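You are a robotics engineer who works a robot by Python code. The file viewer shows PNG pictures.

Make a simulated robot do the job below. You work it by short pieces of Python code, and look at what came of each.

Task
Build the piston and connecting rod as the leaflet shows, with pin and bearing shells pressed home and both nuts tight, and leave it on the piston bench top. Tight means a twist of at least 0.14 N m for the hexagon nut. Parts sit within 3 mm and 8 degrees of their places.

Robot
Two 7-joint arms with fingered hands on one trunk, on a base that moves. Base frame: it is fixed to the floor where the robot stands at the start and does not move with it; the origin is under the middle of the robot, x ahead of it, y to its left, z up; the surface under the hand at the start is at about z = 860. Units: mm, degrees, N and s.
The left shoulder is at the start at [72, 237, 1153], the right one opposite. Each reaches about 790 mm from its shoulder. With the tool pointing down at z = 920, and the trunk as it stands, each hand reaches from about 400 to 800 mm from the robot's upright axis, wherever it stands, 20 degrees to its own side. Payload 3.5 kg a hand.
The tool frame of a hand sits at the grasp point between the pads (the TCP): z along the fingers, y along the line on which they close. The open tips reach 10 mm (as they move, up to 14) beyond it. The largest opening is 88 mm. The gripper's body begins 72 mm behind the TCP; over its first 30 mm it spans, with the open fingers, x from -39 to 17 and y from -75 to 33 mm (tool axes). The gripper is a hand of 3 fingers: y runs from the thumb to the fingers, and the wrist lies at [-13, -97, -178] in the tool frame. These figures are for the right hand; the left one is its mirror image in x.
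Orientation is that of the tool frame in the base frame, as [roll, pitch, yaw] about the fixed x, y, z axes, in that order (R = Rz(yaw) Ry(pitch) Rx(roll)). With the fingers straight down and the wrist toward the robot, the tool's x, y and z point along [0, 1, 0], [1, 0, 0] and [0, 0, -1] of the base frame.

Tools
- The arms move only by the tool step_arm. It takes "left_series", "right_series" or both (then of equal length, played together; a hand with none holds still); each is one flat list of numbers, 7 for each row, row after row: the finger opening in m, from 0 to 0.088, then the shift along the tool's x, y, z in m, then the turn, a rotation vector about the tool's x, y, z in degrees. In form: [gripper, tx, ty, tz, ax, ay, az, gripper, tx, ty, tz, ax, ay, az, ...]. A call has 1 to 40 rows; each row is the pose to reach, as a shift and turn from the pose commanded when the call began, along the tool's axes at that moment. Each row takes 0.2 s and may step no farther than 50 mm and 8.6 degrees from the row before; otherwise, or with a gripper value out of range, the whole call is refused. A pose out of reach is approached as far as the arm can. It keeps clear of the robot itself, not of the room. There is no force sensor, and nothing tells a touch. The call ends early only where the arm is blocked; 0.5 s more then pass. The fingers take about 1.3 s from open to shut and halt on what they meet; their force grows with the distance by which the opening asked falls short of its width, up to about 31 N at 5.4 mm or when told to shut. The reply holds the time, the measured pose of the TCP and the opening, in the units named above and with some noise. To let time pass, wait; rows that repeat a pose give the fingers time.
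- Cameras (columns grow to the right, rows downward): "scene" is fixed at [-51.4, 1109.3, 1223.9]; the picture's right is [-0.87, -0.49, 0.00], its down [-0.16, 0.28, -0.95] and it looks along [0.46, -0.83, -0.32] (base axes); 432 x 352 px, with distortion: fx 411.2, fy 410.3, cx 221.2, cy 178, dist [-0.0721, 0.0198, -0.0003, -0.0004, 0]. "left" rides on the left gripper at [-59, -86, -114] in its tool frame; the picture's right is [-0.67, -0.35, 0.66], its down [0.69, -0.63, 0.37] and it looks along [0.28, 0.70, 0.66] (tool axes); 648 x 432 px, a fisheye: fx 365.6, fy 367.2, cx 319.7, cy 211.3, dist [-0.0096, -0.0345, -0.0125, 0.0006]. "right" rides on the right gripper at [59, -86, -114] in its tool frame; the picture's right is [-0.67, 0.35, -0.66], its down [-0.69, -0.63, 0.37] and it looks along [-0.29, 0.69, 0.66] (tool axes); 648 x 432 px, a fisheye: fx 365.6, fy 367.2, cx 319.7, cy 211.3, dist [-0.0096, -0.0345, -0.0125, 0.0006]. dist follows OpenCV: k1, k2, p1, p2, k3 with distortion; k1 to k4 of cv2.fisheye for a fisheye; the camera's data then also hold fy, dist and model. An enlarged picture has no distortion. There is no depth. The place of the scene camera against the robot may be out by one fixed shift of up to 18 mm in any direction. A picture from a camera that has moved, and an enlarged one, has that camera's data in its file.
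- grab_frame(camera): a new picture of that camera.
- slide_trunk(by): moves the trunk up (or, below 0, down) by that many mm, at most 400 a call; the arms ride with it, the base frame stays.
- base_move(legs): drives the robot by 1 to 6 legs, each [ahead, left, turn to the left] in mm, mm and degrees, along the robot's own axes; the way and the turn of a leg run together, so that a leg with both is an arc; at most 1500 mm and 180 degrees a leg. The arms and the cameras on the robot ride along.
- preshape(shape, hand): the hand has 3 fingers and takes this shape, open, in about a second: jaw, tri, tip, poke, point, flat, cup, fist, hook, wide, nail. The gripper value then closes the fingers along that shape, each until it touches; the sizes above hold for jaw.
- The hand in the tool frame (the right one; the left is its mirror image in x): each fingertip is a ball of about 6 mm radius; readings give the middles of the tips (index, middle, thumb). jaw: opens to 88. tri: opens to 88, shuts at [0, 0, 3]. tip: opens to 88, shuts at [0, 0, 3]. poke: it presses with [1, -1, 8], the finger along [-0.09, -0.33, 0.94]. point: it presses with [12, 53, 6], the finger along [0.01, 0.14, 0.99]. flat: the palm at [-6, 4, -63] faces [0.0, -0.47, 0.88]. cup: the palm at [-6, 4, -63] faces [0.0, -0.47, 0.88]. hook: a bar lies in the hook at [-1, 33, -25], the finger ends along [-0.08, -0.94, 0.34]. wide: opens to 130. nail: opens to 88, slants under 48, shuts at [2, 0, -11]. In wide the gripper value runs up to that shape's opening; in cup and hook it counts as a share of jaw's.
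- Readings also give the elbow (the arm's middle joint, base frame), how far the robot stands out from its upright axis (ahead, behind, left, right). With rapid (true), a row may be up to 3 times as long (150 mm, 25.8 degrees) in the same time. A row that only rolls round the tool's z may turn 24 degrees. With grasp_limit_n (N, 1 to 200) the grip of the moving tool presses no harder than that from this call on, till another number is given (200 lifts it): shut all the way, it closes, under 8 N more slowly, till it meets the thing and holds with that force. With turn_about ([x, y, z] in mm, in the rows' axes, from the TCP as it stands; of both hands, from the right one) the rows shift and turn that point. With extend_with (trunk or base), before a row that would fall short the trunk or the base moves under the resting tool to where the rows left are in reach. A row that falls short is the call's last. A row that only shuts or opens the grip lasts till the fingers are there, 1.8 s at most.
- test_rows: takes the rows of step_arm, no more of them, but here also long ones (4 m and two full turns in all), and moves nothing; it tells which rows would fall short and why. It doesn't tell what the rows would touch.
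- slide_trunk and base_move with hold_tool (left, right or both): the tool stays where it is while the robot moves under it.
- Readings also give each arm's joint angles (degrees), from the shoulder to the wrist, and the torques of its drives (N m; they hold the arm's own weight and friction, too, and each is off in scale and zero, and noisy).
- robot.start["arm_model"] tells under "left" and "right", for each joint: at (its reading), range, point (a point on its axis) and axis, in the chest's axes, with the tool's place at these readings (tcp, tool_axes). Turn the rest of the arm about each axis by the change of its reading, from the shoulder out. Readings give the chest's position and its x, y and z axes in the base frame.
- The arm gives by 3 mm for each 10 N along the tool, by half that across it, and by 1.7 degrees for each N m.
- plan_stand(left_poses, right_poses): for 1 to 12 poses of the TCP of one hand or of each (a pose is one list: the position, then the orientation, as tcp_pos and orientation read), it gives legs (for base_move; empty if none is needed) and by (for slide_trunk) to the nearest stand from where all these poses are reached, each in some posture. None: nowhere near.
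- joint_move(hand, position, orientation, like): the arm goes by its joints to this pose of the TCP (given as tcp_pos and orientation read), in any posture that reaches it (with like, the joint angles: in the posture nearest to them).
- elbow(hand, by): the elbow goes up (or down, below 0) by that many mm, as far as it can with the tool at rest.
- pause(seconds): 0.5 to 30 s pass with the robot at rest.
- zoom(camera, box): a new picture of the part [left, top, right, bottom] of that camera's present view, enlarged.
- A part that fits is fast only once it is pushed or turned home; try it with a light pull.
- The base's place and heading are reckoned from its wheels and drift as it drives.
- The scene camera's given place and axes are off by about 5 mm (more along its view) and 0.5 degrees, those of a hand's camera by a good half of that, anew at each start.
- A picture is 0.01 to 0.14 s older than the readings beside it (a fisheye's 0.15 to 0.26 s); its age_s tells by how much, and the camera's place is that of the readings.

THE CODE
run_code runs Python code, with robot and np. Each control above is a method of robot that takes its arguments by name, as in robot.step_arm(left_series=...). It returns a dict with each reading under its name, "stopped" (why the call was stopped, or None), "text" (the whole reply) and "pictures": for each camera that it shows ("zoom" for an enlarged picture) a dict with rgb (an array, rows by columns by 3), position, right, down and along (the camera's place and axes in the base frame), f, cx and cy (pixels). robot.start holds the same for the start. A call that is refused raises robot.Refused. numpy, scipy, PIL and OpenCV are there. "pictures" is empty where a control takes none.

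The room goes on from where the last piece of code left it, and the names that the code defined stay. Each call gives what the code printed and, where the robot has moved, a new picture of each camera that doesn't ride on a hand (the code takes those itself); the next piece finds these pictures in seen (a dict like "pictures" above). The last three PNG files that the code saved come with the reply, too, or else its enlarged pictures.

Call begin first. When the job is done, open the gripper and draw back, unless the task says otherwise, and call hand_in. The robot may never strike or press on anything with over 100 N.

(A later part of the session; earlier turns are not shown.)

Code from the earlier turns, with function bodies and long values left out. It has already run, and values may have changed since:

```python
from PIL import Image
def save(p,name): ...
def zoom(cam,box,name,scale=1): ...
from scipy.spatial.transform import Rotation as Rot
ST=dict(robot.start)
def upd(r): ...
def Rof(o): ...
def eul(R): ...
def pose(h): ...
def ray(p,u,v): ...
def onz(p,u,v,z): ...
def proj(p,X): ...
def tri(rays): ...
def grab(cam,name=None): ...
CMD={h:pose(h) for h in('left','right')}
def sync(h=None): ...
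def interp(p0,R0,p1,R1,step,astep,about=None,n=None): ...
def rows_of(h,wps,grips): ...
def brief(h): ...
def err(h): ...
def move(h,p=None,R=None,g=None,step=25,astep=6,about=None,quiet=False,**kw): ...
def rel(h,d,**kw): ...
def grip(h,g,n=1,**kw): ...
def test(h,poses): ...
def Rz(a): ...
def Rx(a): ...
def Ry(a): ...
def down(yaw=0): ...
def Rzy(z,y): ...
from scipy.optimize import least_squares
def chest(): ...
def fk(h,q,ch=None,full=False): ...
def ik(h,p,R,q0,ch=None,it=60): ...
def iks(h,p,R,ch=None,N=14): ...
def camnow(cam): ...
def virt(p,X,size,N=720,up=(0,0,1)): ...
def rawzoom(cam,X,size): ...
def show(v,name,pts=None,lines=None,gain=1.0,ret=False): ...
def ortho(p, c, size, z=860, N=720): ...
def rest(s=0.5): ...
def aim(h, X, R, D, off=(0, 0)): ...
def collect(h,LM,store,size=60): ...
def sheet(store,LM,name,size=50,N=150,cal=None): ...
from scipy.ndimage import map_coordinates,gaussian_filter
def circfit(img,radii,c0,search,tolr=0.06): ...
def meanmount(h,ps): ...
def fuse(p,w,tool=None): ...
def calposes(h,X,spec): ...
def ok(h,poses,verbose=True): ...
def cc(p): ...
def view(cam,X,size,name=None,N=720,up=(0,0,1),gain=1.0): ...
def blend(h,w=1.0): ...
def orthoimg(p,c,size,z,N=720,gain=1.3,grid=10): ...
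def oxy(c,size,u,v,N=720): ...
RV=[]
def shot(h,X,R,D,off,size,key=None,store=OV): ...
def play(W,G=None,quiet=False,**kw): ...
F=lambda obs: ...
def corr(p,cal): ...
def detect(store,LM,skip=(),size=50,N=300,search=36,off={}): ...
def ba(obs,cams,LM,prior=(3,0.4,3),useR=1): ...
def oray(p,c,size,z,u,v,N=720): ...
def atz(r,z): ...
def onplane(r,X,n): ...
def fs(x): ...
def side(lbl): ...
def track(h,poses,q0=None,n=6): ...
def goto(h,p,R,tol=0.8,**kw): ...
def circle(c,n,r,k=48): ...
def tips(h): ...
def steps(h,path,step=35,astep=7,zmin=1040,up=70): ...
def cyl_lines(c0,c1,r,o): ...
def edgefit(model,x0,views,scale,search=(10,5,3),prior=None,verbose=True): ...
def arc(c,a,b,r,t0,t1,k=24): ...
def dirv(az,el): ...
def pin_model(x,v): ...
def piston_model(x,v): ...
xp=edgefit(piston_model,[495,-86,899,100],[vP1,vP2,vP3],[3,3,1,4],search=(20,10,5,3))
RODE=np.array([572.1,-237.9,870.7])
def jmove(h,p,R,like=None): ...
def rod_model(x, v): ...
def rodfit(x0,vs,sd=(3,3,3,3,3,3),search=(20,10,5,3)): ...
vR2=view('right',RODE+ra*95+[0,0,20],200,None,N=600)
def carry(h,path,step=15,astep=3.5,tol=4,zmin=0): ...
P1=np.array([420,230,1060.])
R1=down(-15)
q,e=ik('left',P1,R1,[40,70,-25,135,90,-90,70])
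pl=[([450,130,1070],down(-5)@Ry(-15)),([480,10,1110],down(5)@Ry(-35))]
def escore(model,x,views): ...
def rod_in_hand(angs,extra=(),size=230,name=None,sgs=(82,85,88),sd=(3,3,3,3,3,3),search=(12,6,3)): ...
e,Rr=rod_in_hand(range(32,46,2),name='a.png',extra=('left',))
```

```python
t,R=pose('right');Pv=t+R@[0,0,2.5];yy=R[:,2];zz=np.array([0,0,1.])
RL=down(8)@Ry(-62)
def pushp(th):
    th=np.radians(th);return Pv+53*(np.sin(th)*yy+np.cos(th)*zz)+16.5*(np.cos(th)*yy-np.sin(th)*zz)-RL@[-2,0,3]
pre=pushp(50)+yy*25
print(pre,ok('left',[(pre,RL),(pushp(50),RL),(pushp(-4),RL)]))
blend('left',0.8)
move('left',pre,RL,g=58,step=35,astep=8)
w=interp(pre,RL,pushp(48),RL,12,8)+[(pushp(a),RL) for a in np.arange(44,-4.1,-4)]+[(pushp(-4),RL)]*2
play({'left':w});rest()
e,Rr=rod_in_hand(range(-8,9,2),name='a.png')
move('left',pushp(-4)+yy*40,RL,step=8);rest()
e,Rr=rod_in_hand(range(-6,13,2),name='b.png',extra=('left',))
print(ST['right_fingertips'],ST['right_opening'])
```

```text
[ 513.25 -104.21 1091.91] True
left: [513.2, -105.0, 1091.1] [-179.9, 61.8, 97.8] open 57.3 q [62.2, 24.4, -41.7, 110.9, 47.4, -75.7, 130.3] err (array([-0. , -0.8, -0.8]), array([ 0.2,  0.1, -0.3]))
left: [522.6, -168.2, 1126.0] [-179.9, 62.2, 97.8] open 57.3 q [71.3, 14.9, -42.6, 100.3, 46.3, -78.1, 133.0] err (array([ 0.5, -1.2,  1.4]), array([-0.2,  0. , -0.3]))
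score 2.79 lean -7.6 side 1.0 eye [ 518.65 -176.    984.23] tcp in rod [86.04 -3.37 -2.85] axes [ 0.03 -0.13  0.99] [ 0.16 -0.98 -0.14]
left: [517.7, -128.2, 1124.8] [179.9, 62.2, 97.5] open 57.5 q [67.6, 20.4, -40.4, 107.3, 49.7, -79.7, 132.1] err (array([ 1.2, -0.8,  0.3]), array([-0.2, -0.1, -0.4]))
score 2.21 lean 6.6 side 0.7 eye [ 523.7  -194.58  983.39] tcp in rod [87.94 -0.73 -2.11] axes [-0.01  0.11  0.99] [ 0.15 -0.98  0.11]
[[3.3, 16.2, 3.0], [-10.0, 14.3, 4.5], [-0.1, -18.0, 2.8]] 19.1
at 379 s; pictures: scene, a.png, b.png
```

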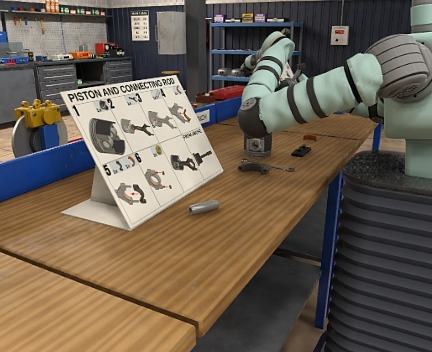

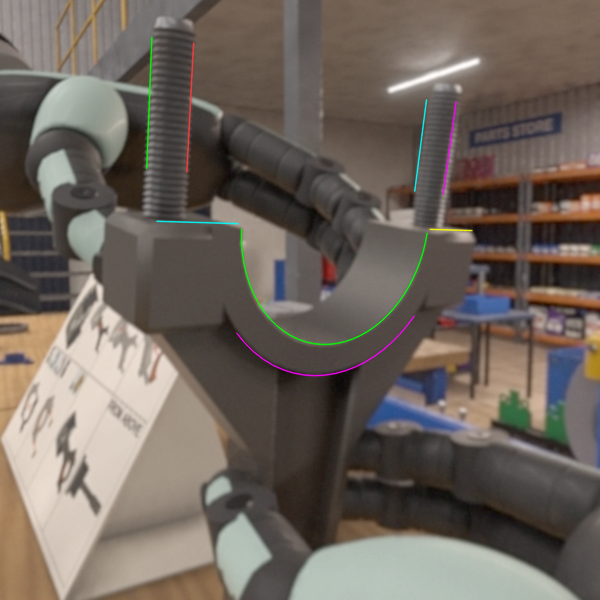

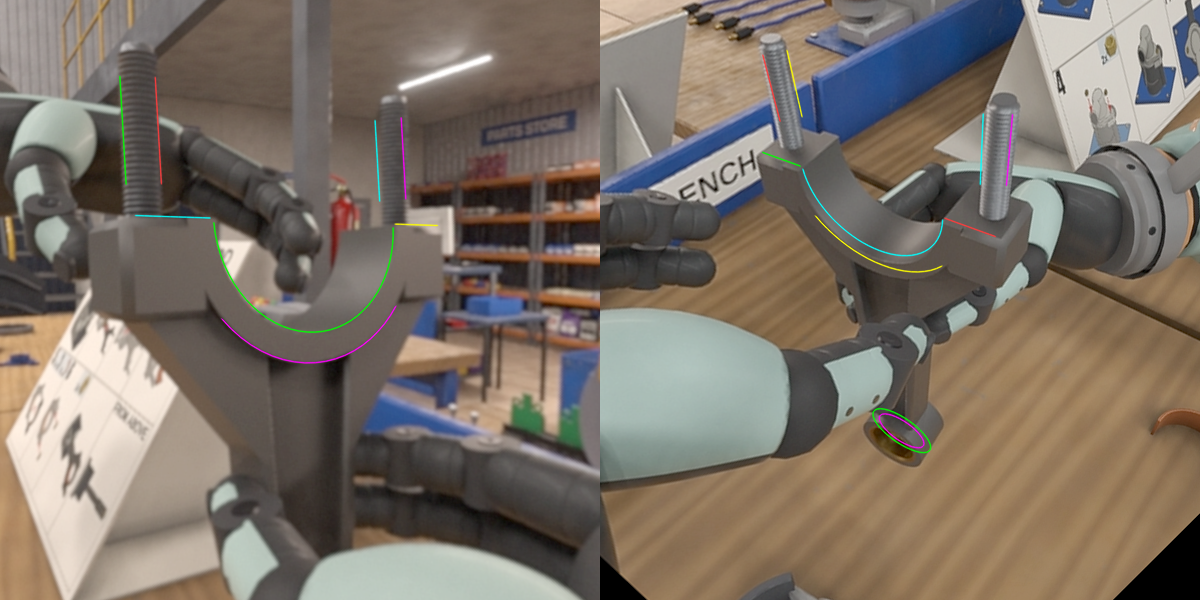

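```python
RD_=dict(L=150,BW=21,ri=24.8,ro=31.6,so=36.2,sr=3.8,EW=22.6,sl=33.)
def rod_model(x,v,D=None):
    D=D or RD_
    R=Rot.from_rotvec(x[3:6],degrees=True).as_matrix()@v['R0'];c=x[:3];X,Y,Z=R.T;o=v['position'];s=v.setdefault('sgn',1 if (o-c)@Z>0 else -1);L=[]
    P=v.get('parts','ebs')
    if 'e' in P: L+=[arc(c+Z*s*D['EW']/2,X,Y,16.44,0,360,36),arc(c+Z*s*D['EW']/2,X,Y,12.7,0,360,36)]
    b=c+X*D['L']
    if 'b' in P:
        f=b+Z*s*D['BW']/2
        L+=[arc(f,X,Y,D['ri'],92,268,36),arc(f,X,Y,D['ro'],130,230,20)]
        for e in(1,-1): L+=[f+np.outer(np.linspace(25.5,31,5)*e,Y)]
    if 'B' in P: L+=[arc(b-Z*s*D['BW']/2,X,Y,D['ri'],*v.get('Barc',(92,268)),24)]
    if 's' in P:
        for e in v.get('studs',(1,-1)):
            L+=cyl_lines(b+Y*D['so']*e+X*v.get('s0',5),b+Y*D['so']*e+X*30,D['sr'],o)
    return L
vv=[virt(p,[660,-230,870],230,800) for p in RV]+[vR2]
for v in vv[:3]: v['R0']=Rz(6.7)
keys=['L','BW','ri','ro','so','sr']
x=edgefit(lambda x,v:rod_model(x,v,{**RD_,**dict(zip(keys,x[6:]))}),np.r_[RODE,0,0,0,[RD_[k] for k in keys]],vv[:3],[1,1,1,0.2,0.5,1,1,2,.5,.5,.5,.5],search=(6,4,3))
t,R=pose('right');Rt=R@Rx(180)
v1=view('right',t+Rt[:,0]*45,140,None,N=700);v1['parts']='bsB';v1['Barc']=(95,150)
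v2=view('left',t+Rt[:,0]*0,230,None,N=800);v2['parts']='ebsB';v2['Barc']=(95,230)
for v in(v1,v2): v['R0']=Rt
tp=[tri([ray(v1,*a),ray(v2,*b)]) for a,b in []]
Image.fromarray(np.hstack([show(v1,None,gain=1.5,ret=True),show(v2,None,gain=1.5,ret=True)[:700]])).save('a.png')
```

```text
fit [ 571.51 -237.96  870.62    0.66    0.48   -0.    150.96   20.05   24.91   32.     36.2     3.44] inl 0.77
at 379 s; pictures: a.png
```

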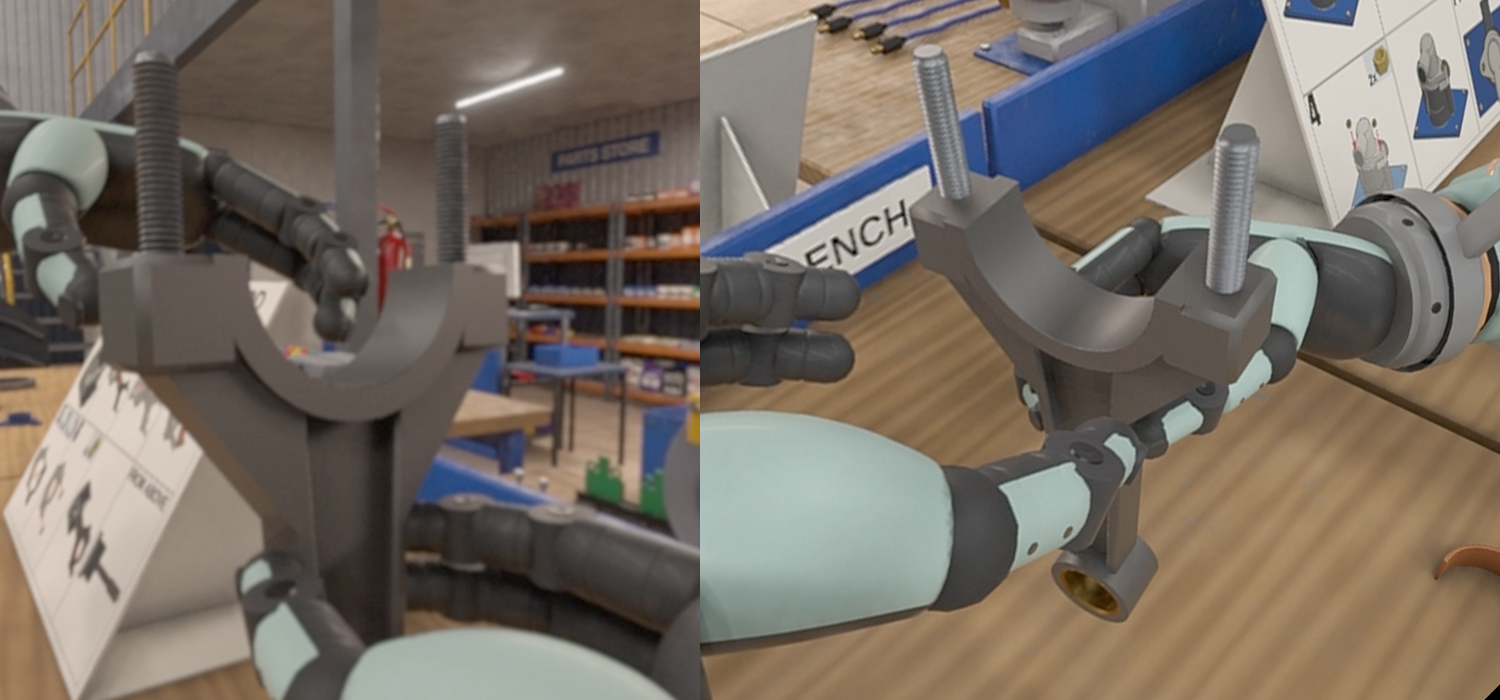

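```python
RD_.update(L=150.5,BW=21.,ri=24.9,ro=31.9,so=36.2,sr=3.8)
s1,e1=tri([ray(v1,155,57),ray(v2,538,131)]);s2,e2=tri([ray(v1,450,117),ray(v2,229,50)]);print(s1,e1,s2,e2,np.linalg.norm(s1-s2))
def ptfit(pts,x0,R0,sd=(10,10,10,10,10,10)):
    def f(x):
        R=Rot.from_rotvec(x[3:],degrees=True).as_matrix()@R0;r=[]
        for v,uv,m in pts:
            o,d=ray(v,*uv);e=x[:3]+R@np.array(m,float)-o;r+=list((e-d*(e@d))/0.4)
        return np.r_[r,(x-x0)/sd]
    s=least_squares(f,x0);print('ptfit',s.x,np.linalg.norm(s.fun[:-6].reshape(-1,3),axis=1)*.4);return s.x
x=ptfit([(v1,(155,57),(183.5,36.2,0)),(v1,(450,117),(183.5,-36.2,0)),(v2,(538,131),(183.5,36.2,0)),(v2,(229,50),(183.5,-36.2,0)),(v2,(392,588),(0,0,-11.3))],np.r_[t-[0,0,87],0,0,0],Rt)
keys=['BW','sr']
x=edgefit(lambda x,v:rod_model(x,v,{**RD_,**dict(zip(keys,x[6:]))}),np.r_[x,21,3.8],[v1,v2],[1,1,1,1,1,1,2,.5],search=(8,5,3))
RD_.update(zip(keys,x[6:]))
Rr=Rot.from_rotvec(x[3:6],degrees=True).as_matrix()@Rt;print(Rr,'tcp in rod',Rr.T@(t+R@[0,0,2.5]-x[:3]))
Image.fromarray(np.hstack([show(v1,None,lines=rod_model(x,v1),gain=1.5,ret=True),show(v2,None,lines=rod_model(x,v2),gain=1.5,ret=True)[:700]])).save('a.png')
```

```text
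[ 487.7  -180.08 1167.3 ] [0.9038020835851015, 0.9038020835849976] [ 558.23 -169.48 1166.37] [0.8149540885141463, 0.8149540885141178] 71.32407215700538
ptfit [ 522.23 -187.69  983.79   -4.11    0.36    0.53] [1.06 0.95 0.92 0.95 0.03]
fit [ 522.64 -185.67  982.73   -3.31    0.35    1.37   20.7     3.72] inl 0.75
[[ 0.   -0.99  0.16]
 [ 0.06 -0.16 -0.99]
 [ 1.    0.01  0.06]] tcp in rod [87.82 -0.38  1.72]
at 379 s; pictures: a.png
```

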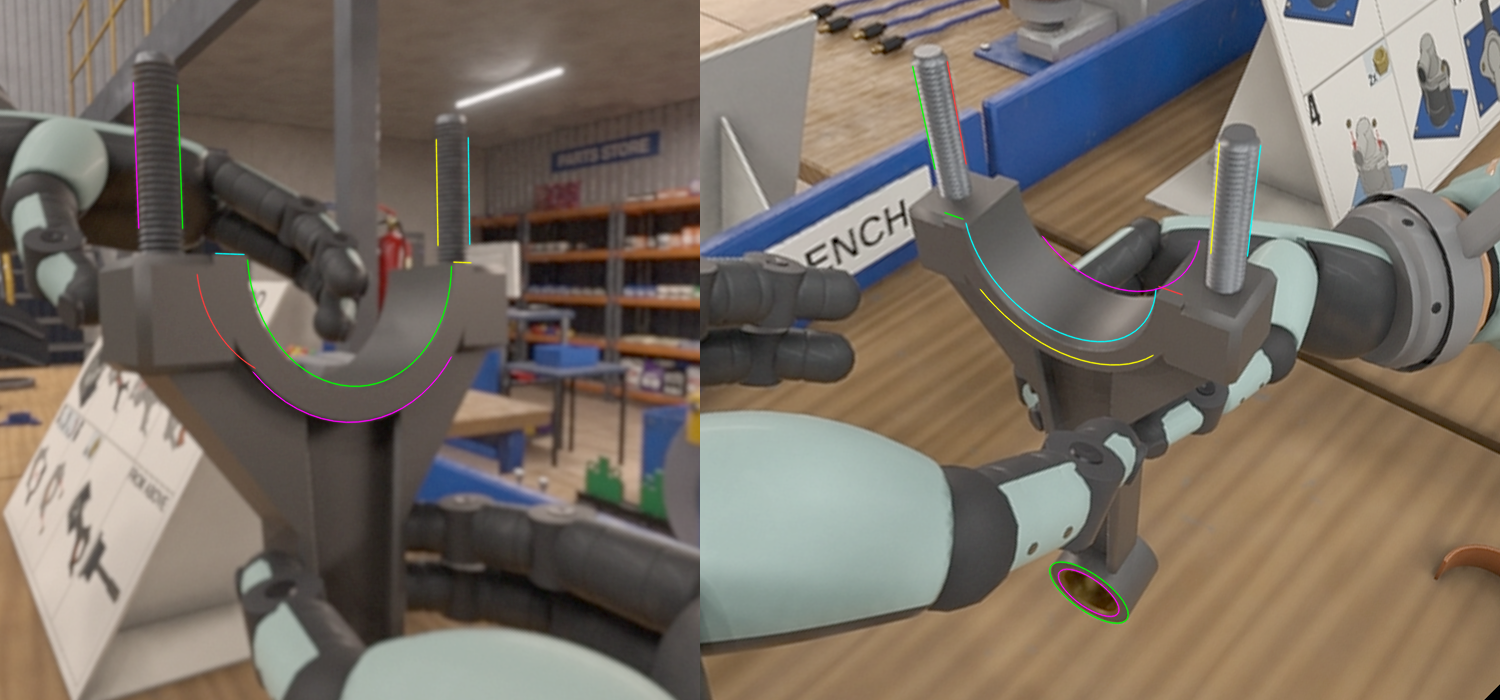

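```python
t,R=pose('right');RIH=(R.T@(x[:3]-t),R.T@Rr)     # rod in right tool
Yp=dirv(xp[3],0);Xp=np.cross(Yp,[0,0,1]);Zp=np.array([0,0,1.])
RrodT=np.stack([Zp,-Xp,-Yp],1);print(np.linalg.det(RrodT))
def hand_for(obj_p,obj_R,IH):
    R=obj_R@IH[1].T;return obj_p-R@IH[0],R
RO=down(3)@Rx(-10)
pl=[([460,-20,1060],down(5)@Ry(-30)),([395,-55,1000],RO),([395,-62,955],RO)]
if ok('left',pl):
    move('left',g=20,quiet=True);steps('left',pl,step=35,astep=8,zmin=1000)
p,R=hand_for(xp[:3]+[0,0,55],RrodT,RIH);print(p,eul(R),ok('right',[(p,R),(p-[0,0,55],R)]))
```

```text
1.0
left: [460.7, -20.7, 1060.5] [-180.0, 30.4, 94.7] open 19.7 q [71.3, 37.2, -46.9, 122.8, 78.2, -108.1, 134.7] (array([ 0.7, -0.7,  0.5]), array([-0.4, -0. , -0.3])) [341.2, 339.8, 1097.7]
left: [395.2, -55.4, 1000.5] [169.8, 0.3, 92.6] open 19.7 q [94.3, 21.8, -76.8, 120.1, 98.3, -140.0, 167.5] (array([ 0.2, -0.4,  0.5]), array([-0.3, -0.2, -0.4])) [369.1, 221.0, 1180.2]
left: [394.5, -63.4, 955.8] [170.2, 0.1, 92.9] open 19.7 q [92.6, 19.0, -83.4, 117.1, 89.8, -133.6, 166.3] (array([-0.5, -1.4,  0.8]), array([-0.1,  0.2, -0.1])) [363.9, 213.0, 1157.8]
[ 497.58  -88.26 1043.07] [ 13.37 -86.68 -93.51] True
at 385 s; pictures: scene
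```

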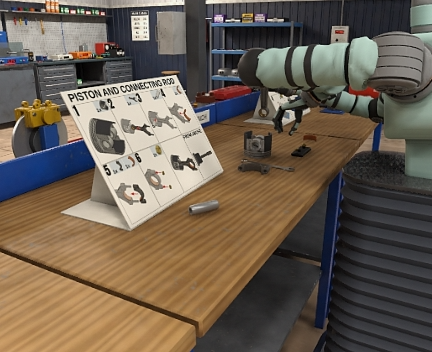

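```python
blend('right',0.5)
carry('right',[(p+[5,-40,15],R),(p,R),(p-[0,0,15],R)],step=12);rest()
v2=view('left',xp[:3]+[0,0,35],120,None,N=700);v3=view('scene',xp[:3]+[0,0,35],120,None,N=700)
for v in(v2,v3): v['R0']=RrodT;v['parts']='e'
def eye_model(x,v):
    R=Rot.from_rotvec(x[3:6],degrees=True).as_matrix()@v['R0'];c=x[:3];X,Y,Z=R.T;o=v['position'];L=[]
    for s in(1,-1):
        L.append(arc(c+Z*s*11.3,X,Y,16.44,*v.get('earc',(0,360)),36))
    return L
v2['faces']=(12.3,-12.3);v3['faces']=(37,)
Image.fromarray(np.hstack([show(v,None,lines=[(L,0) for L in piston_model(xp,v)]+[(L,1) for L in eye_model(np.r_[xp[:3]+[0,0,40],0,0,0],v)],gain=1.5,ret=True) for v in(v2,v3)])).save('a.png')
show(v2,'b.png',gain=1.5)
```

```text
right: [503.4, -129.6, 1058.5] [14.9, -86.6, -95.0] open 19.8 q [26.5, 42.4, -12.7, 103.3, 129.6, -44.3, 39.6] (array([ 0.8, -1.3,  0.4]), array([ 0.1, -0.1,  0. ])) [180.8, -427.1, 965.8]
right: [499.3, -86.8, 1042.8] [16.5, -86.5, -96.6] open 19.8 q [27.3, 38.9, -17.9, 104.8, 122.2, -38.6, 39.8] (array([ 1.7,  1.5, -0.3]), array([ 0.2, -0.2,  0. ])) [184.0, -407.8, 955.8]
right: [496.7, -86.5, 1028.6] [16.1, -86.4, -96.1] open 19.8 q [25.9, 37.1, -17.5, 103.2, 123.3, -40.0, 36.9] (array([-0.9,  1.8,  0.5]), array([ 0.3, -0.2,  0.1])) [178.9, -401.4, 945.7]
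at 390 s; pictures: scene, a.png, b.png
```

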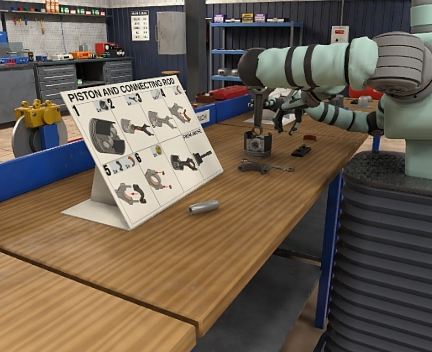

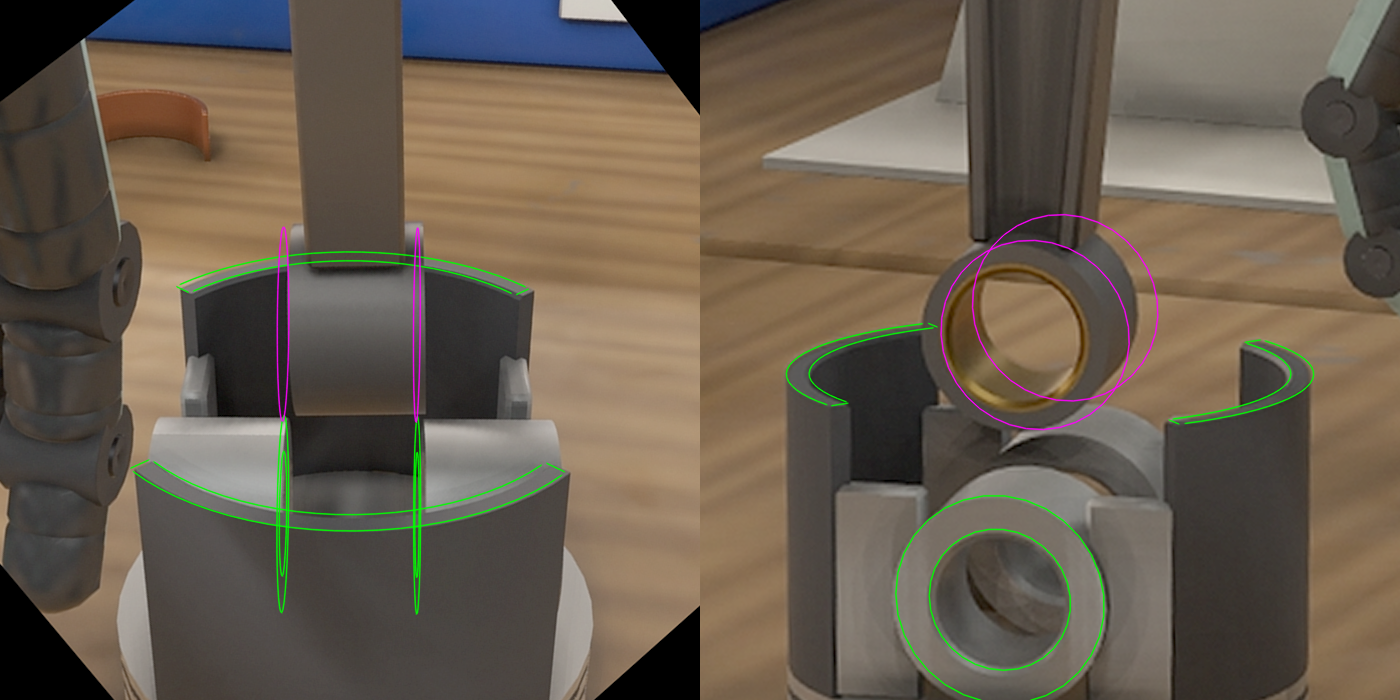

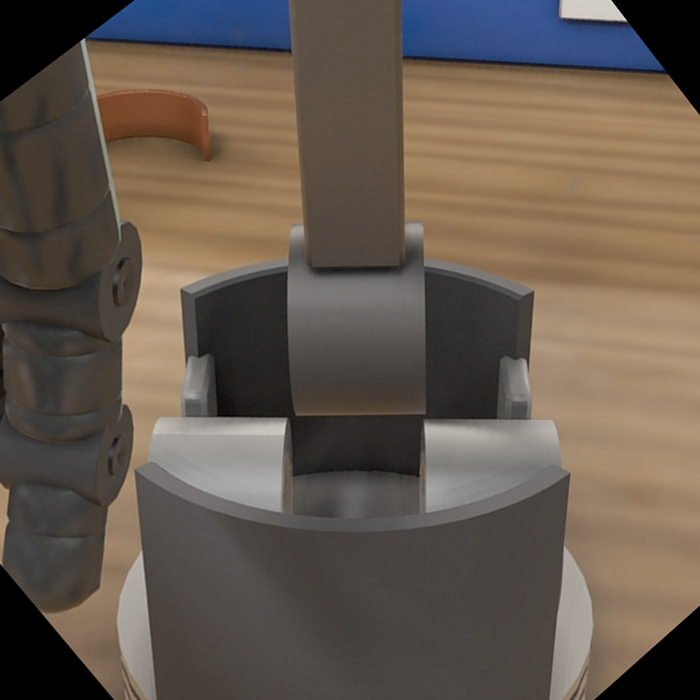

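```python
def turn(h,about,rv,d=(0,0,0),**kw):
    p,R=CMD[h];Q=Rot.from_rotvec(np.array(rv,float),degrees=True).as_matrix();about=np.array(about,float)
    return move(h,about+Q@(p-about)+np.array(d,float),Q@R,**kw)
eye=xp[:3]+[0,0,40]
turn('right',eye,Xp*1.3,Yp*0.7-Xp*3.3+[0,0,-3],step=2,astep=1);rest()
def gapview(dz,name):
    v2=view('left',xp[:3]+[0,0,dz],80,None,N=600);v3=view('scene',xp[:3]+[0,0,dz],100,None,N=600)
    v3['R0']=RrodT;v3['faces']=(37,);v3['skirt']=False
    Image.fromarray(np.hstack([show(v2,None,gain=1.5,ret=True),show(v3,None,lines=[(L,0) for L in piston_model(xp,v3)]+[(L,1) for L in eye_model(np.r_[xp[:3]+[0,0,GZ],0,0,0],v3)[1:]],gain=1.5,ret=True)])).save(name);return v2,v3
GZ=37;gapview(25,'a.png');
```

```text
right: [494.9, -90.4, 1024.6] [7.2, -85.2, -87.3] open 19.5 q [24.7, 36.2, -16.7, 103.0, 124.8, -40.6, 35.8] err (array([ 0.3, -0.2, -0.4]), array([0.2, 0.2, 0. ]))
at 391 s; pictures: scene, a.png
```

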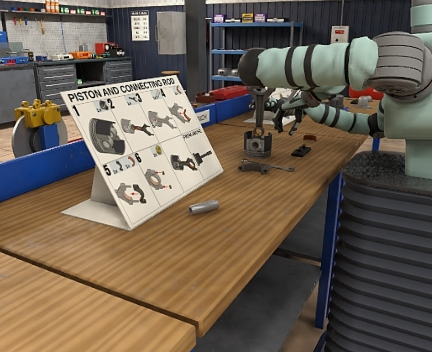

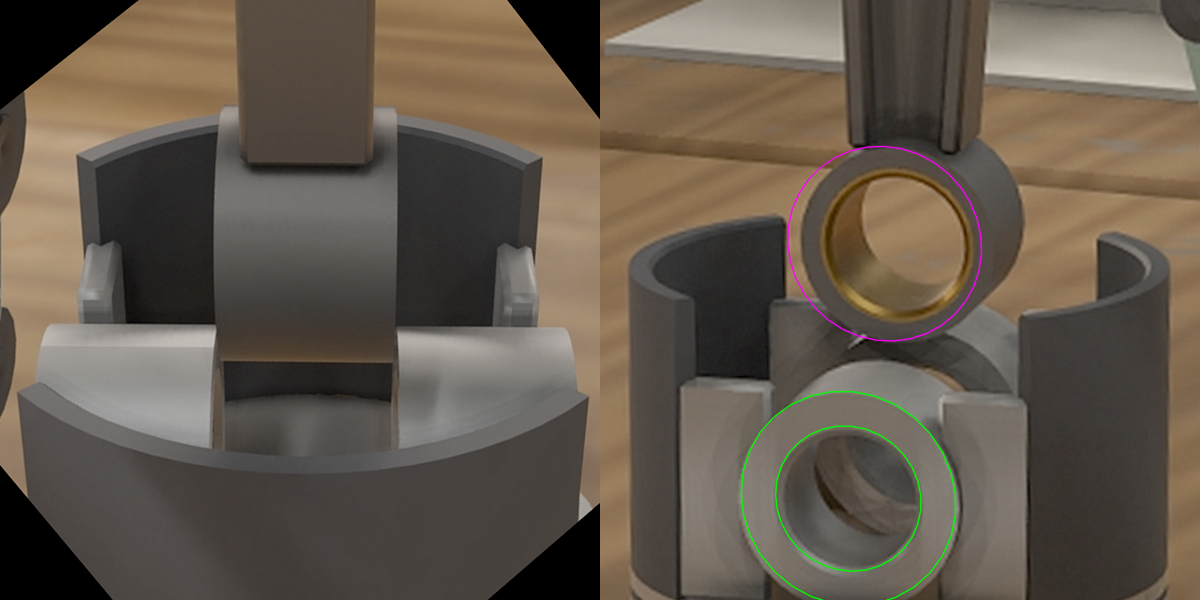

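```python
rel('right',Xp*1.5+[0,0,-10],step=2);rest();GZ=27;gapview(20,'a.png');print(ST['right_elbow'])
```

```text
right: [498.4, -90.4, 1015.2] [6.4, -85.5, -86.5] open 19.5 q [24.3, 34.9, -16.4, 101.3, 125.7, -41.9, 33.9] err (array([ 2.3, -0.5,  0.2]), array([-0.1,  0.2,  0.1]))
[171.5, -395.1, 934.4]
at 393 s; pictures: scene, a.png
```

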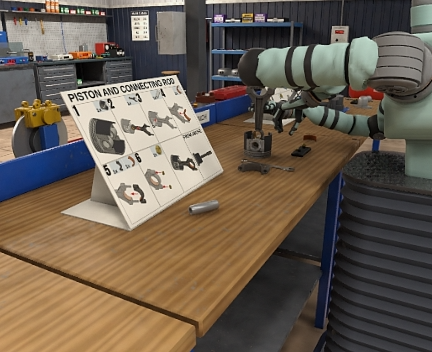

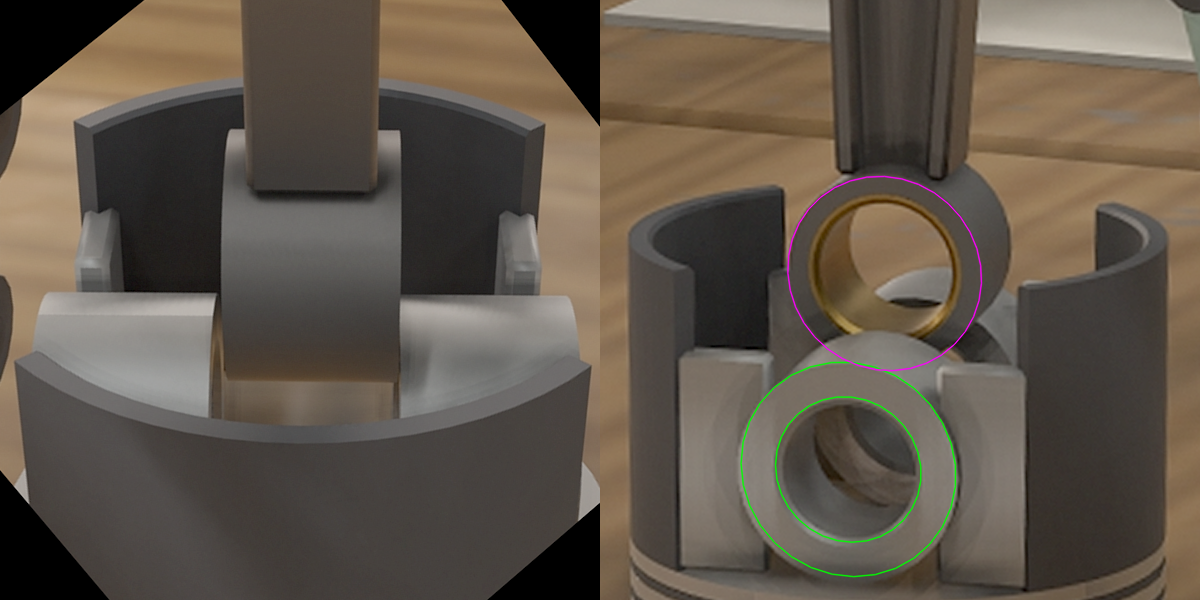

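```python
r=upd(robot.elbow(hand='right',by=30));print(brief('right'),ST['right_elbow'],err('right'))
rel('right',Yp*0.4+[0,0,-20],step=3);rest();GZ=7;gapview(10,'a.png');print(ST['right_elbow'])
rel('right',[0,0,-7],step=2);rest();GZ=0;gapview(5,'b.png');print(ST['right_elbow'],ST['right_joint torques'])
```

```text
right: [498.0, -90.7, 1015.6] [8.4, -85.2, -88.6] open 19.4 q [26.7, 41.8, -23.7, 101.5, 135.7, -34.1, 24.3] [177.0, -420.2, 957.2] (array([ 1.9, -0.8,  0.6]), array([ 0.2,  0.1, -0.1]))
right: [495.4, -89.9, 994.8] [8.4, -85.2, -88.6] open 19.4 q [25.1, 39.0, -23.0, 99.0, 136.4, -36.8, 21.5] err (array([-0.6, -0.4, -0.2]), array([ 0.2,  0.1, -0.1]))
[172.9, -408.4, 947.8]
right: [498.0, -89.6, 986.9] [6.7, -85.2, -86.9] open 19.8 q [24.9, 38.6, -23.3, 98.0, 137.6, -37.1, 19.7] err (array([ 2. , -0.1, -1.1]), array([ 0.2,  0.2, -0. ]))
[174.0, -408.3, 943.7] [10.75, 4.86, 6.17, 5.72, 0.91, 0.51, 0.15]
at 398 s; pictures: scene, a.png, b.png
```

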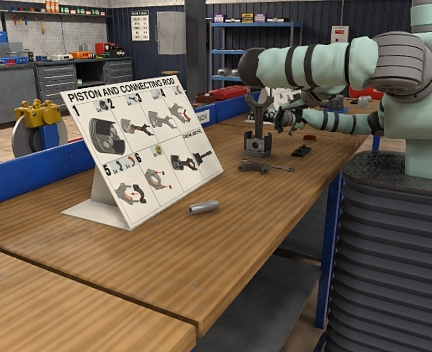

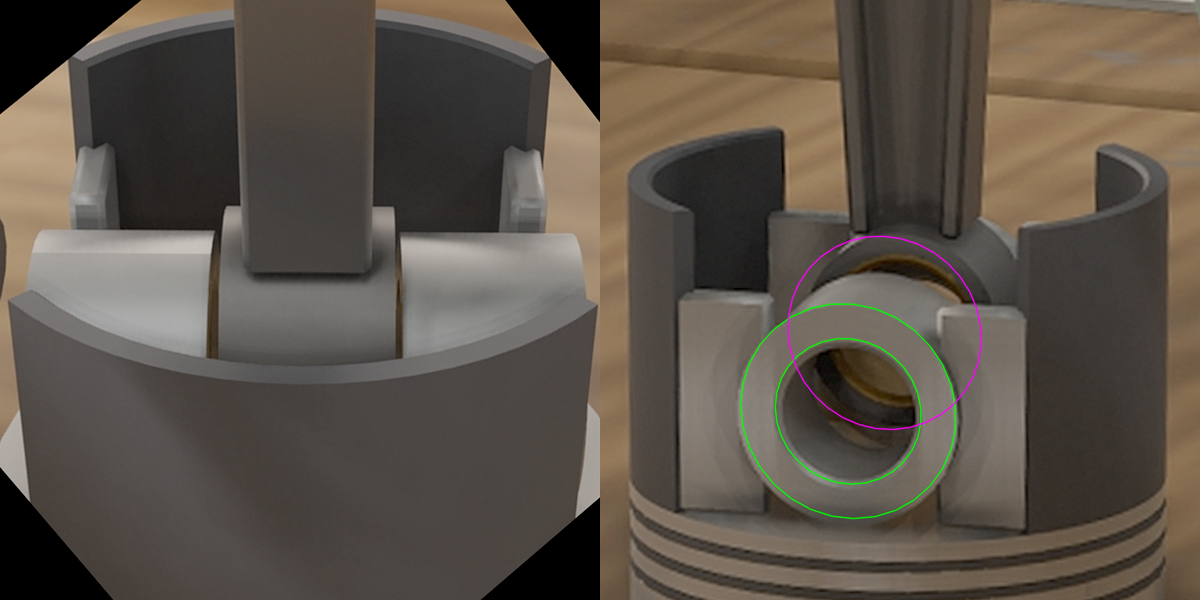

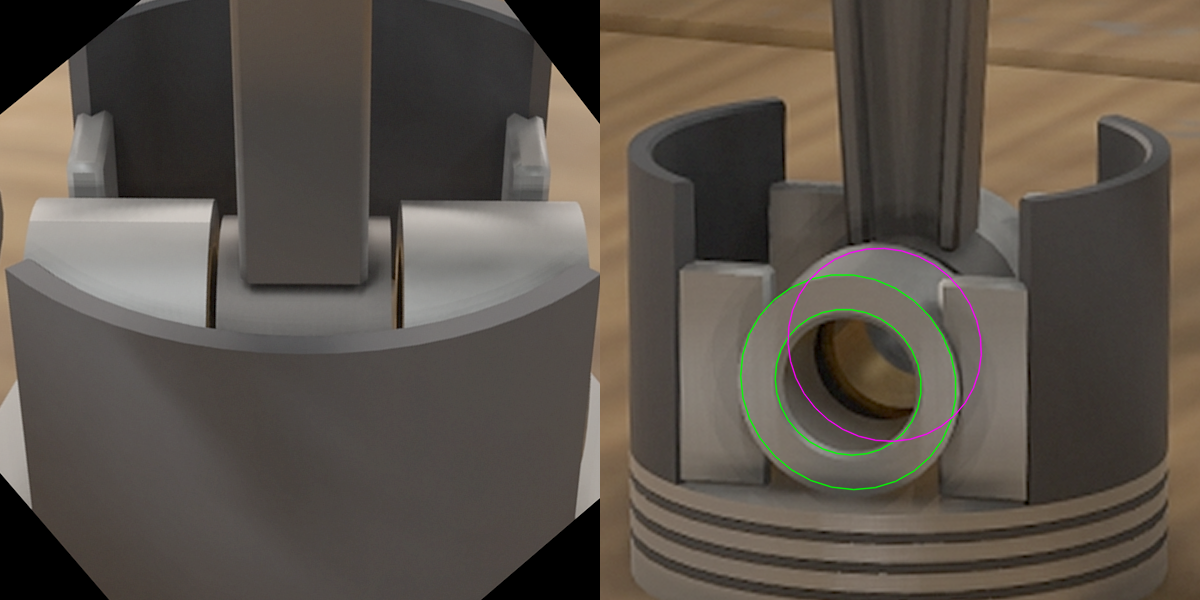

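```python
def boreview(name,dx=0,dz=0):
    v3=view('scene',xp[:3]+Yp*25,50,None,N=700)
    c=xp[:3]+np.array(BOFF)
    L=[(arc(c+Yp*37,Xp,Zp,18,0,360,48),0),(arc(c+Yp*37,Xp,Zp,12.2,0,360,48),0),(arc(c+Yp*12.3,Xp,Zp,11.3,-100,20,48),2),(arc(c+Yp*11.3+Xp*dx+Zp*dz,Xp,Zp,11.3,-100,20,48),1)]
    Image.fromarray(np.hstack([show(v3,None,gain=2,ret=True),show(v3,None,lines=L,gain=2,ret=True)])).save(name);return v3
BOFF=[0,0,0];v3=boreview('a.png')
```

```text
at 398 s; pictures: a.png
```

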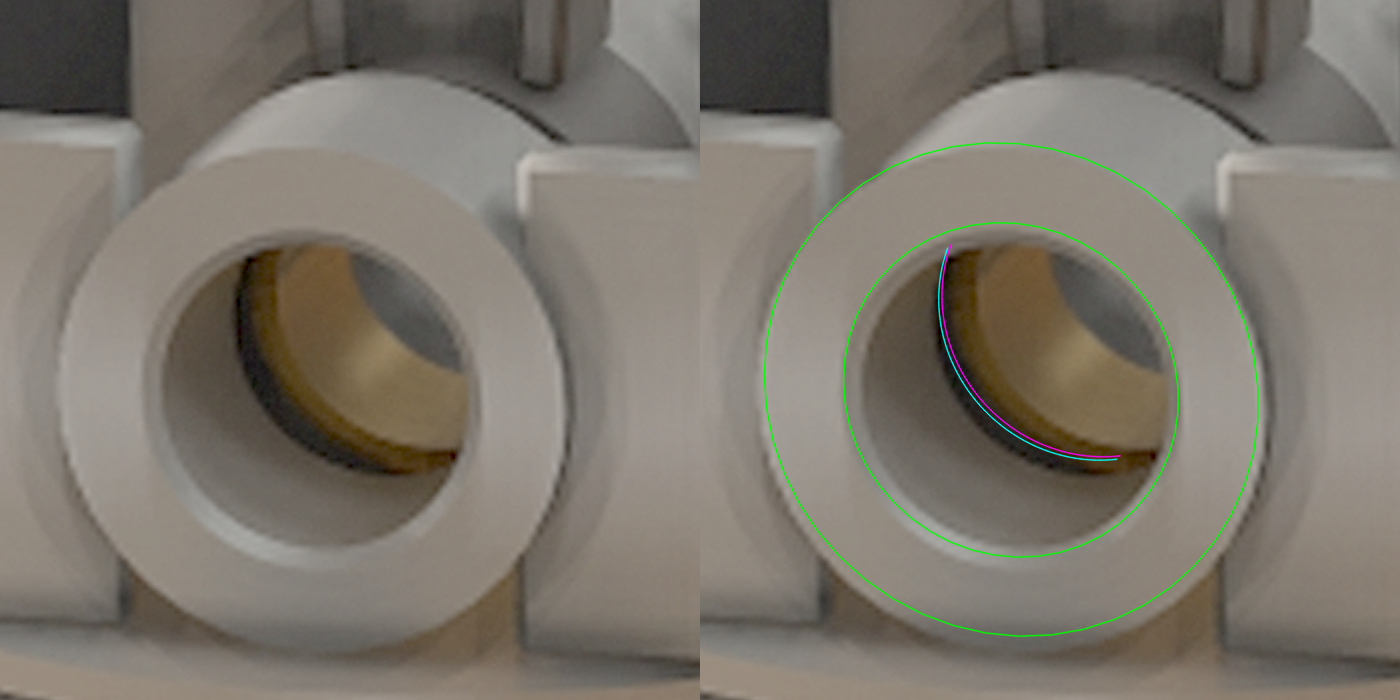

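```python
rel('right',Xp*2.0+[0,0,-0.8],step=1);rest()
RG2=down(-25)@Rx(-8)
pl=[([410,0,1010],down(0)),([425,200,1010],down(-15)),([405,380,960],RG2)]
if ok('left',pl): steps('left',pl,step=40,astep=8,zmin=1000)
move('left',[400,395,925],RG2,g=40,step=20);rest()
vA=view('scene',[405,398,875],120,None,N=600);vB=view('left',[405,398,875],120,None,N=600)
Image.fromarray(np.hstack([show(v,None,gain=1.3,ret=True) for v in(vA,vB)])).save('a.png')
```

```text
right: [498.1, -89.1, 987.2] [6.5, -85.4, -86.7] open 19.3 q [25.2, 38.3, -23.3, 97.6, 137.6, -37.3, 19.6] err (array([ 0.1, -0. ,  0. ]), array([-0. ,  0.2, -0. ]))
left: [412.4, -0.6, 1009.9] [-179.7, 0.2, 90.0] open 19.7 q [90.5, 35.4, -69.9, 123.4, 98.9, -125.9, 146.5] (array([ 2.4, -0.6, -0.1]), array([-0.2,  0.3, -0. ])) [364.9, 293.5, 1182.1]
left: [424.7, 199.5, 1008.4] [-179.9, 0.2, 74.7] open 19.7 q [55.4, 75.7, -40.4, 136.7, 86.7, -91.2, 85.3] (array([-0.3, -0.5, -1.6]), array([-0.2,  0.1, -0.3])) [217.9, 495.8, 1154.5]
left: [406.1, 379.2, 958.3] [172.1, 0.5, 65.1] open 19.7 q [13.3, 117.1, -35.0, 124.5, 102.3, -9.0, 2.5] (array([ 1.1, -0.8, -1.7]), array([-0.4,  0.3,  0.1])) [78.4, 513.2, 1294.4]
left: [402.7, 393.4, 924.1] [172.1, 0.4, 65.0] open 39.1 q [10.9, 112.4, -37.2, 121.5, 98.9, -6.9, -0.8] err (array([ 2.7, -1.6, -0.9]), array([-0.3,  0.3, -0. ]))
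at 407 s; pictures: scene, a.png
```

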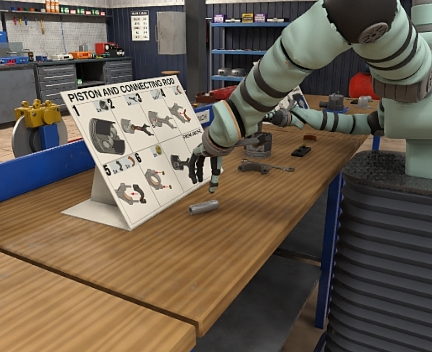

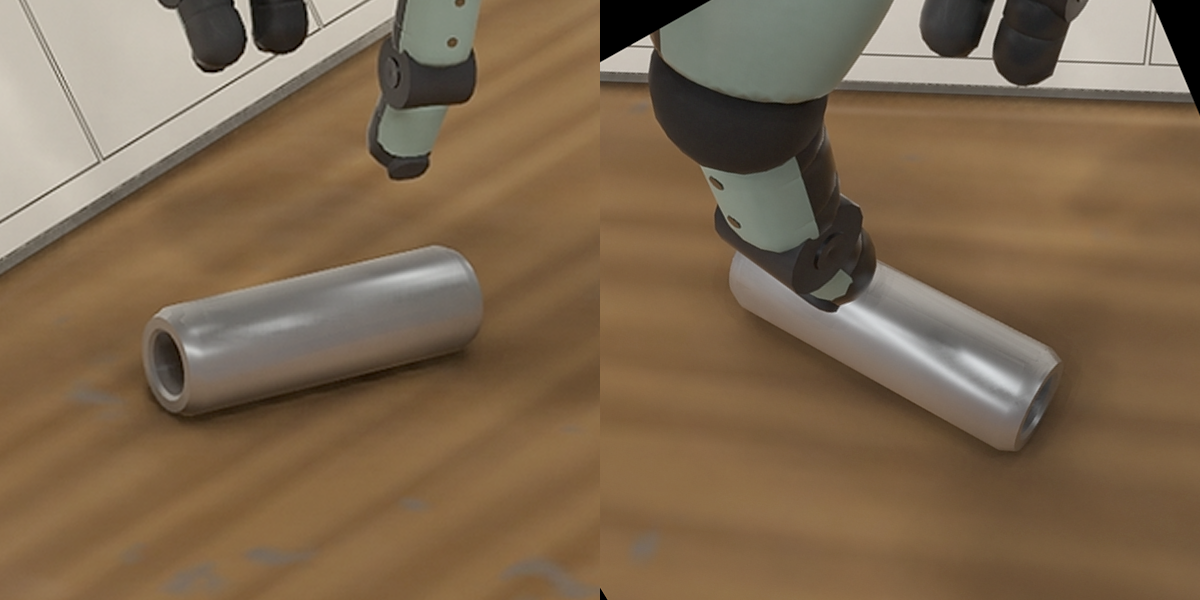

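```python
r=upd(robot.elbow(hand='left',by=-240));rest();print(brief('left'),ST['left_elbow']);blend('left',0.7)
vA['ends']=(1,);vB['ends']=(-1,);vB['span']=(-30,0)
e1=onz(vB,1037-600,405,870.5);e2=onz(vA,165,366,870.5);d=e2-e1;print(e1,e2,np.linalg.norm(d))
xn=edgefit(pin_model,[*(e1+e2)/2,np.degrees(np.arctan2(d[1],d[0])),0],[vA,vB],[3,3,0.5,5,0.1],search=(12,6,3))
a=dirv(xn[3],0);RG=down(xn[3]-90)@Ry(-12)@Rx(-7)
T=np.r_[xn[:2],870.8]+a*6-RG@[1.5,-1.5,2.5]
move('left',T+[0,0,30],RG,g=36,step=15,quiet=True)
goto('left',T+[0,0,14],RG,step=10);rest()
vB=view('left',xn[:3],100,None,N=600);vB['ends']=(-1,);vB['span']=(-30,-5)
xn2=edgefit(pin_model,xn,[vB],[2,2,0.3,2,0.1],search=(12,6,3))
show(vB,'a.png',lines=pin_model(xn2,vB),pts=tips('left'),gain=1.3);print(T,tips('left'))
```

```text
left: [402.5, 392.5, 925.3] [172.1, 0.4, 65.0] open 39.1 q [-9.3, 114.0, -17.9, 120.2, 104.9, -4.8, -6.3] [83.7, 522.0, 1275.3]
[386.33 369.46 870.5 ] [414.86 431.56 870.5 ] 68.34138353502254
fit [401.86 399.54 869.61  63.6   -0.04] inl 0.82
left: [405.4, 403.8, 887.7] [172.8, 12.1, 63.5] open 35.4 q [3.8, 99.9, -28.4, 107.8, 145.9, -23.8, -40.6] err (array([ 0.2,  0.2, -0. ]), array([-0.2, -0.1, -0.1])) elbow [80.5, 539.6, 1200.4]
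fit [402.78 400.15 867.44  62.78  -1.01] inl 0.98
[405.19 403.57 873.72] [[425.85 389.61 886.63]
 [431.65 401.61 883.44]
 [384.14 415.11 880.98]]
at 412 s; pictures: scene, a.png
```

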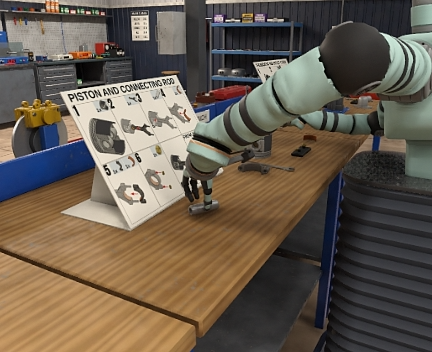

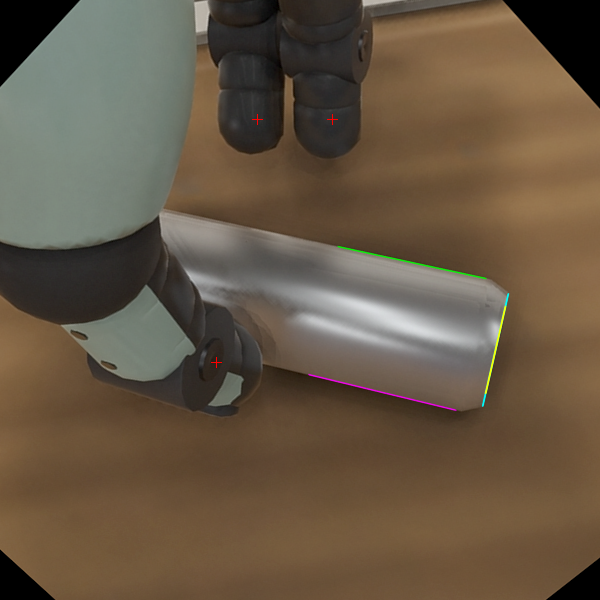

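```python
r=upd(robot.elbow(hand='left',by=-170));rest();print(brief('left'),ST['left_elbow'],err('left'))
RI=down(xp[3]-90)@Ry(-12)@Rx(-7)
TI=lambda depth: xp[:3]+Yp*(37+34+6-depth)-RI@[1.5,-1.5,2.5]
pl=[(T+[0,0,25],RG),([415,300,905],down(-20)@Ry(-12)@Rx(-7)),([425,190,915],down(-10)@Ry(-12)@Rx(-7)),([450,90,920],down(0)@Ry(-12)@Rx(-7)),(TI(-20)+[0,0,5],RI),(TI(28),RI)]
print(ok('left',[(T,RG)]+pl));track('left',pl)
```

```text
left: [404.3, 404.0, 887.8] [172.8, 12.0, 63.4] open 35.5 q [-6.7, 63.2, 11.8, 106.8, 108.6, -66.1, -2.8] [30.5, 510.1, 1034.3] (array([-0.9,  0.4,  0.1]), array([-0.1, -0.2, -0.2]))
True
   left [405. 404. 899.] [ -6.  62.  13. 107. 108. -70.  -0.] 0.0 elbow [  35.  510. 1032.] wrist [ 320.  498. 1057.]
   left [415. 300. 905.] [  2.  63.  -1. 124.  82. -64.  33.] 0.0 elbow [  63.  507. 1027.] wrist [ 320.  384. 1063.]
   left [425. 190. 915.] [ 19.  52. -21. 134.  60. -85.  74.] 0.0 elbow [139. 465. 987.] wrist [ 317.  256. 1073.]
   left [450.  90. 920.] [  35.   32.  -36.  128.   51. -111.   99.] 0.001 elbow [218. 367. 949.] wrist [ 332.  137. 1078.]
   left [479.  10. 908.] [  37.    8.  -37.  112.   33. -121.  103.] 0.0 elbow [223. 241. 918.] wrist [ 354.   33. 1067.]
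   left [488. -37. 903.] [  41.    2.  -40.  103.   29. -118.  105.] 0.0 elbow [235. 205. 928.] wrist [ 364.  -14. 1062.]
at 414 s; pictures: scene
```

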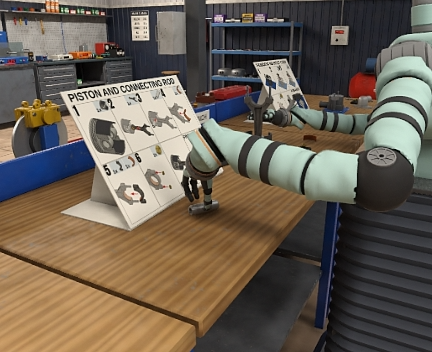

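```python
move('left',T+[0,0,0.3],RG,step=4);rest()
grip('left',0,grasp_limit_n=12);rest(1);print(ST['left_opening'],ST['left_fingertips'])
rel('left',[0,0,8],step=2)
def pin_in_hand(x0=None,others=(),name=None,ends={}):
    t,R=pose('left')
    if x0 is None:
        c=t+R@PIH[0];a=R@PIH[1];x0=np.r_[c,np.degrees(np.arctan2(a[1],a[0])),np.degrees(np.arcsin(a[2]))]
    vs=[view('left',x0[:3],100,None,N=600)];vs[0]['ends']=(-1,);vs[0]['span']=(-30,-5)
    for c in others:
        vs.append(view(c,x0[:3],100,None,N=600));vs[-1]['ends']=ends.get(c,(1,))
    x=edgefit(pin_model,x0,vs,[2,2,2,3,3],search=(14,7,3))
    a=dirv(x[3],x[4]);print('in tool',R.T@(x[:3]-t),R.T@a)
    if name: Image.fromarray(np.hstack([show(v,None,lines=pin_model(x,v),gain=1.3,ret=True) for v in vs])).save(name)
    return x,(R.T@(x[:3]-t),R.T@a)
rest(1);x,PIH=pin_in_hand(xn+[0,0,8,0,0],('scene',))
rest(4);x,PIH=pin_in_hand(None,('scene',),'a.png');print(ST['left_opening'],ST['left_fingertips'])
```

```text
left: [405.2, 404.5, 873.9] [172.8, 12.0, 63.4] open 35.5 q [-6.5, 61.7, 10.7, 105.6, 107.6, -65.5, -4.5] err (array([ 0. ,  0.9, -0.1]), array([-0.1, -0.2, -0.2]))
left: [404.9, 404.2, 873.6] [172.8, 12.0, 63.4] open 16.5 q [-6.6, 61.7, 10.7, 105.8, 107.4, -65.4, -4.5] err (array([-0.3,  0.6, -0.4]), array([-0.1, -0.2, -0.2]))
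16.8 [[-4.9, 12.9, 3.3], [9.3, 14.3, 2.7], [-0.6, -16.3, 1.5]]
left: [405.2, 405.2, 881.5] [172.8, 12.0, 63.4] open 16.4 q [-6.8, 62.7, 11.3, 106.5, 108.0, -65.6, -3.5] err (array([ 0. ,  1.6, -0.5]), array([-0.1, -0.2, -0.2]))
fit [400.4  399.27 877.32  62.74  -0.27] inl 0.8
in tool [-6.33 -2.37  5.37] [ 0.98  0.04 -0.2 ]
fit [400.1  399.28 877.41  64.15   0.63] inl 0.81
in tool [-6.48 -2.64  5.27] [ 0.98  0.01 -0.22]
16.4 [[-4.9, 12.9, 3.3], [9.3, 14.3, 2.7], [-0.6, -16.3, 1.5]]
at 424 s; pictures: scene, a.png
```

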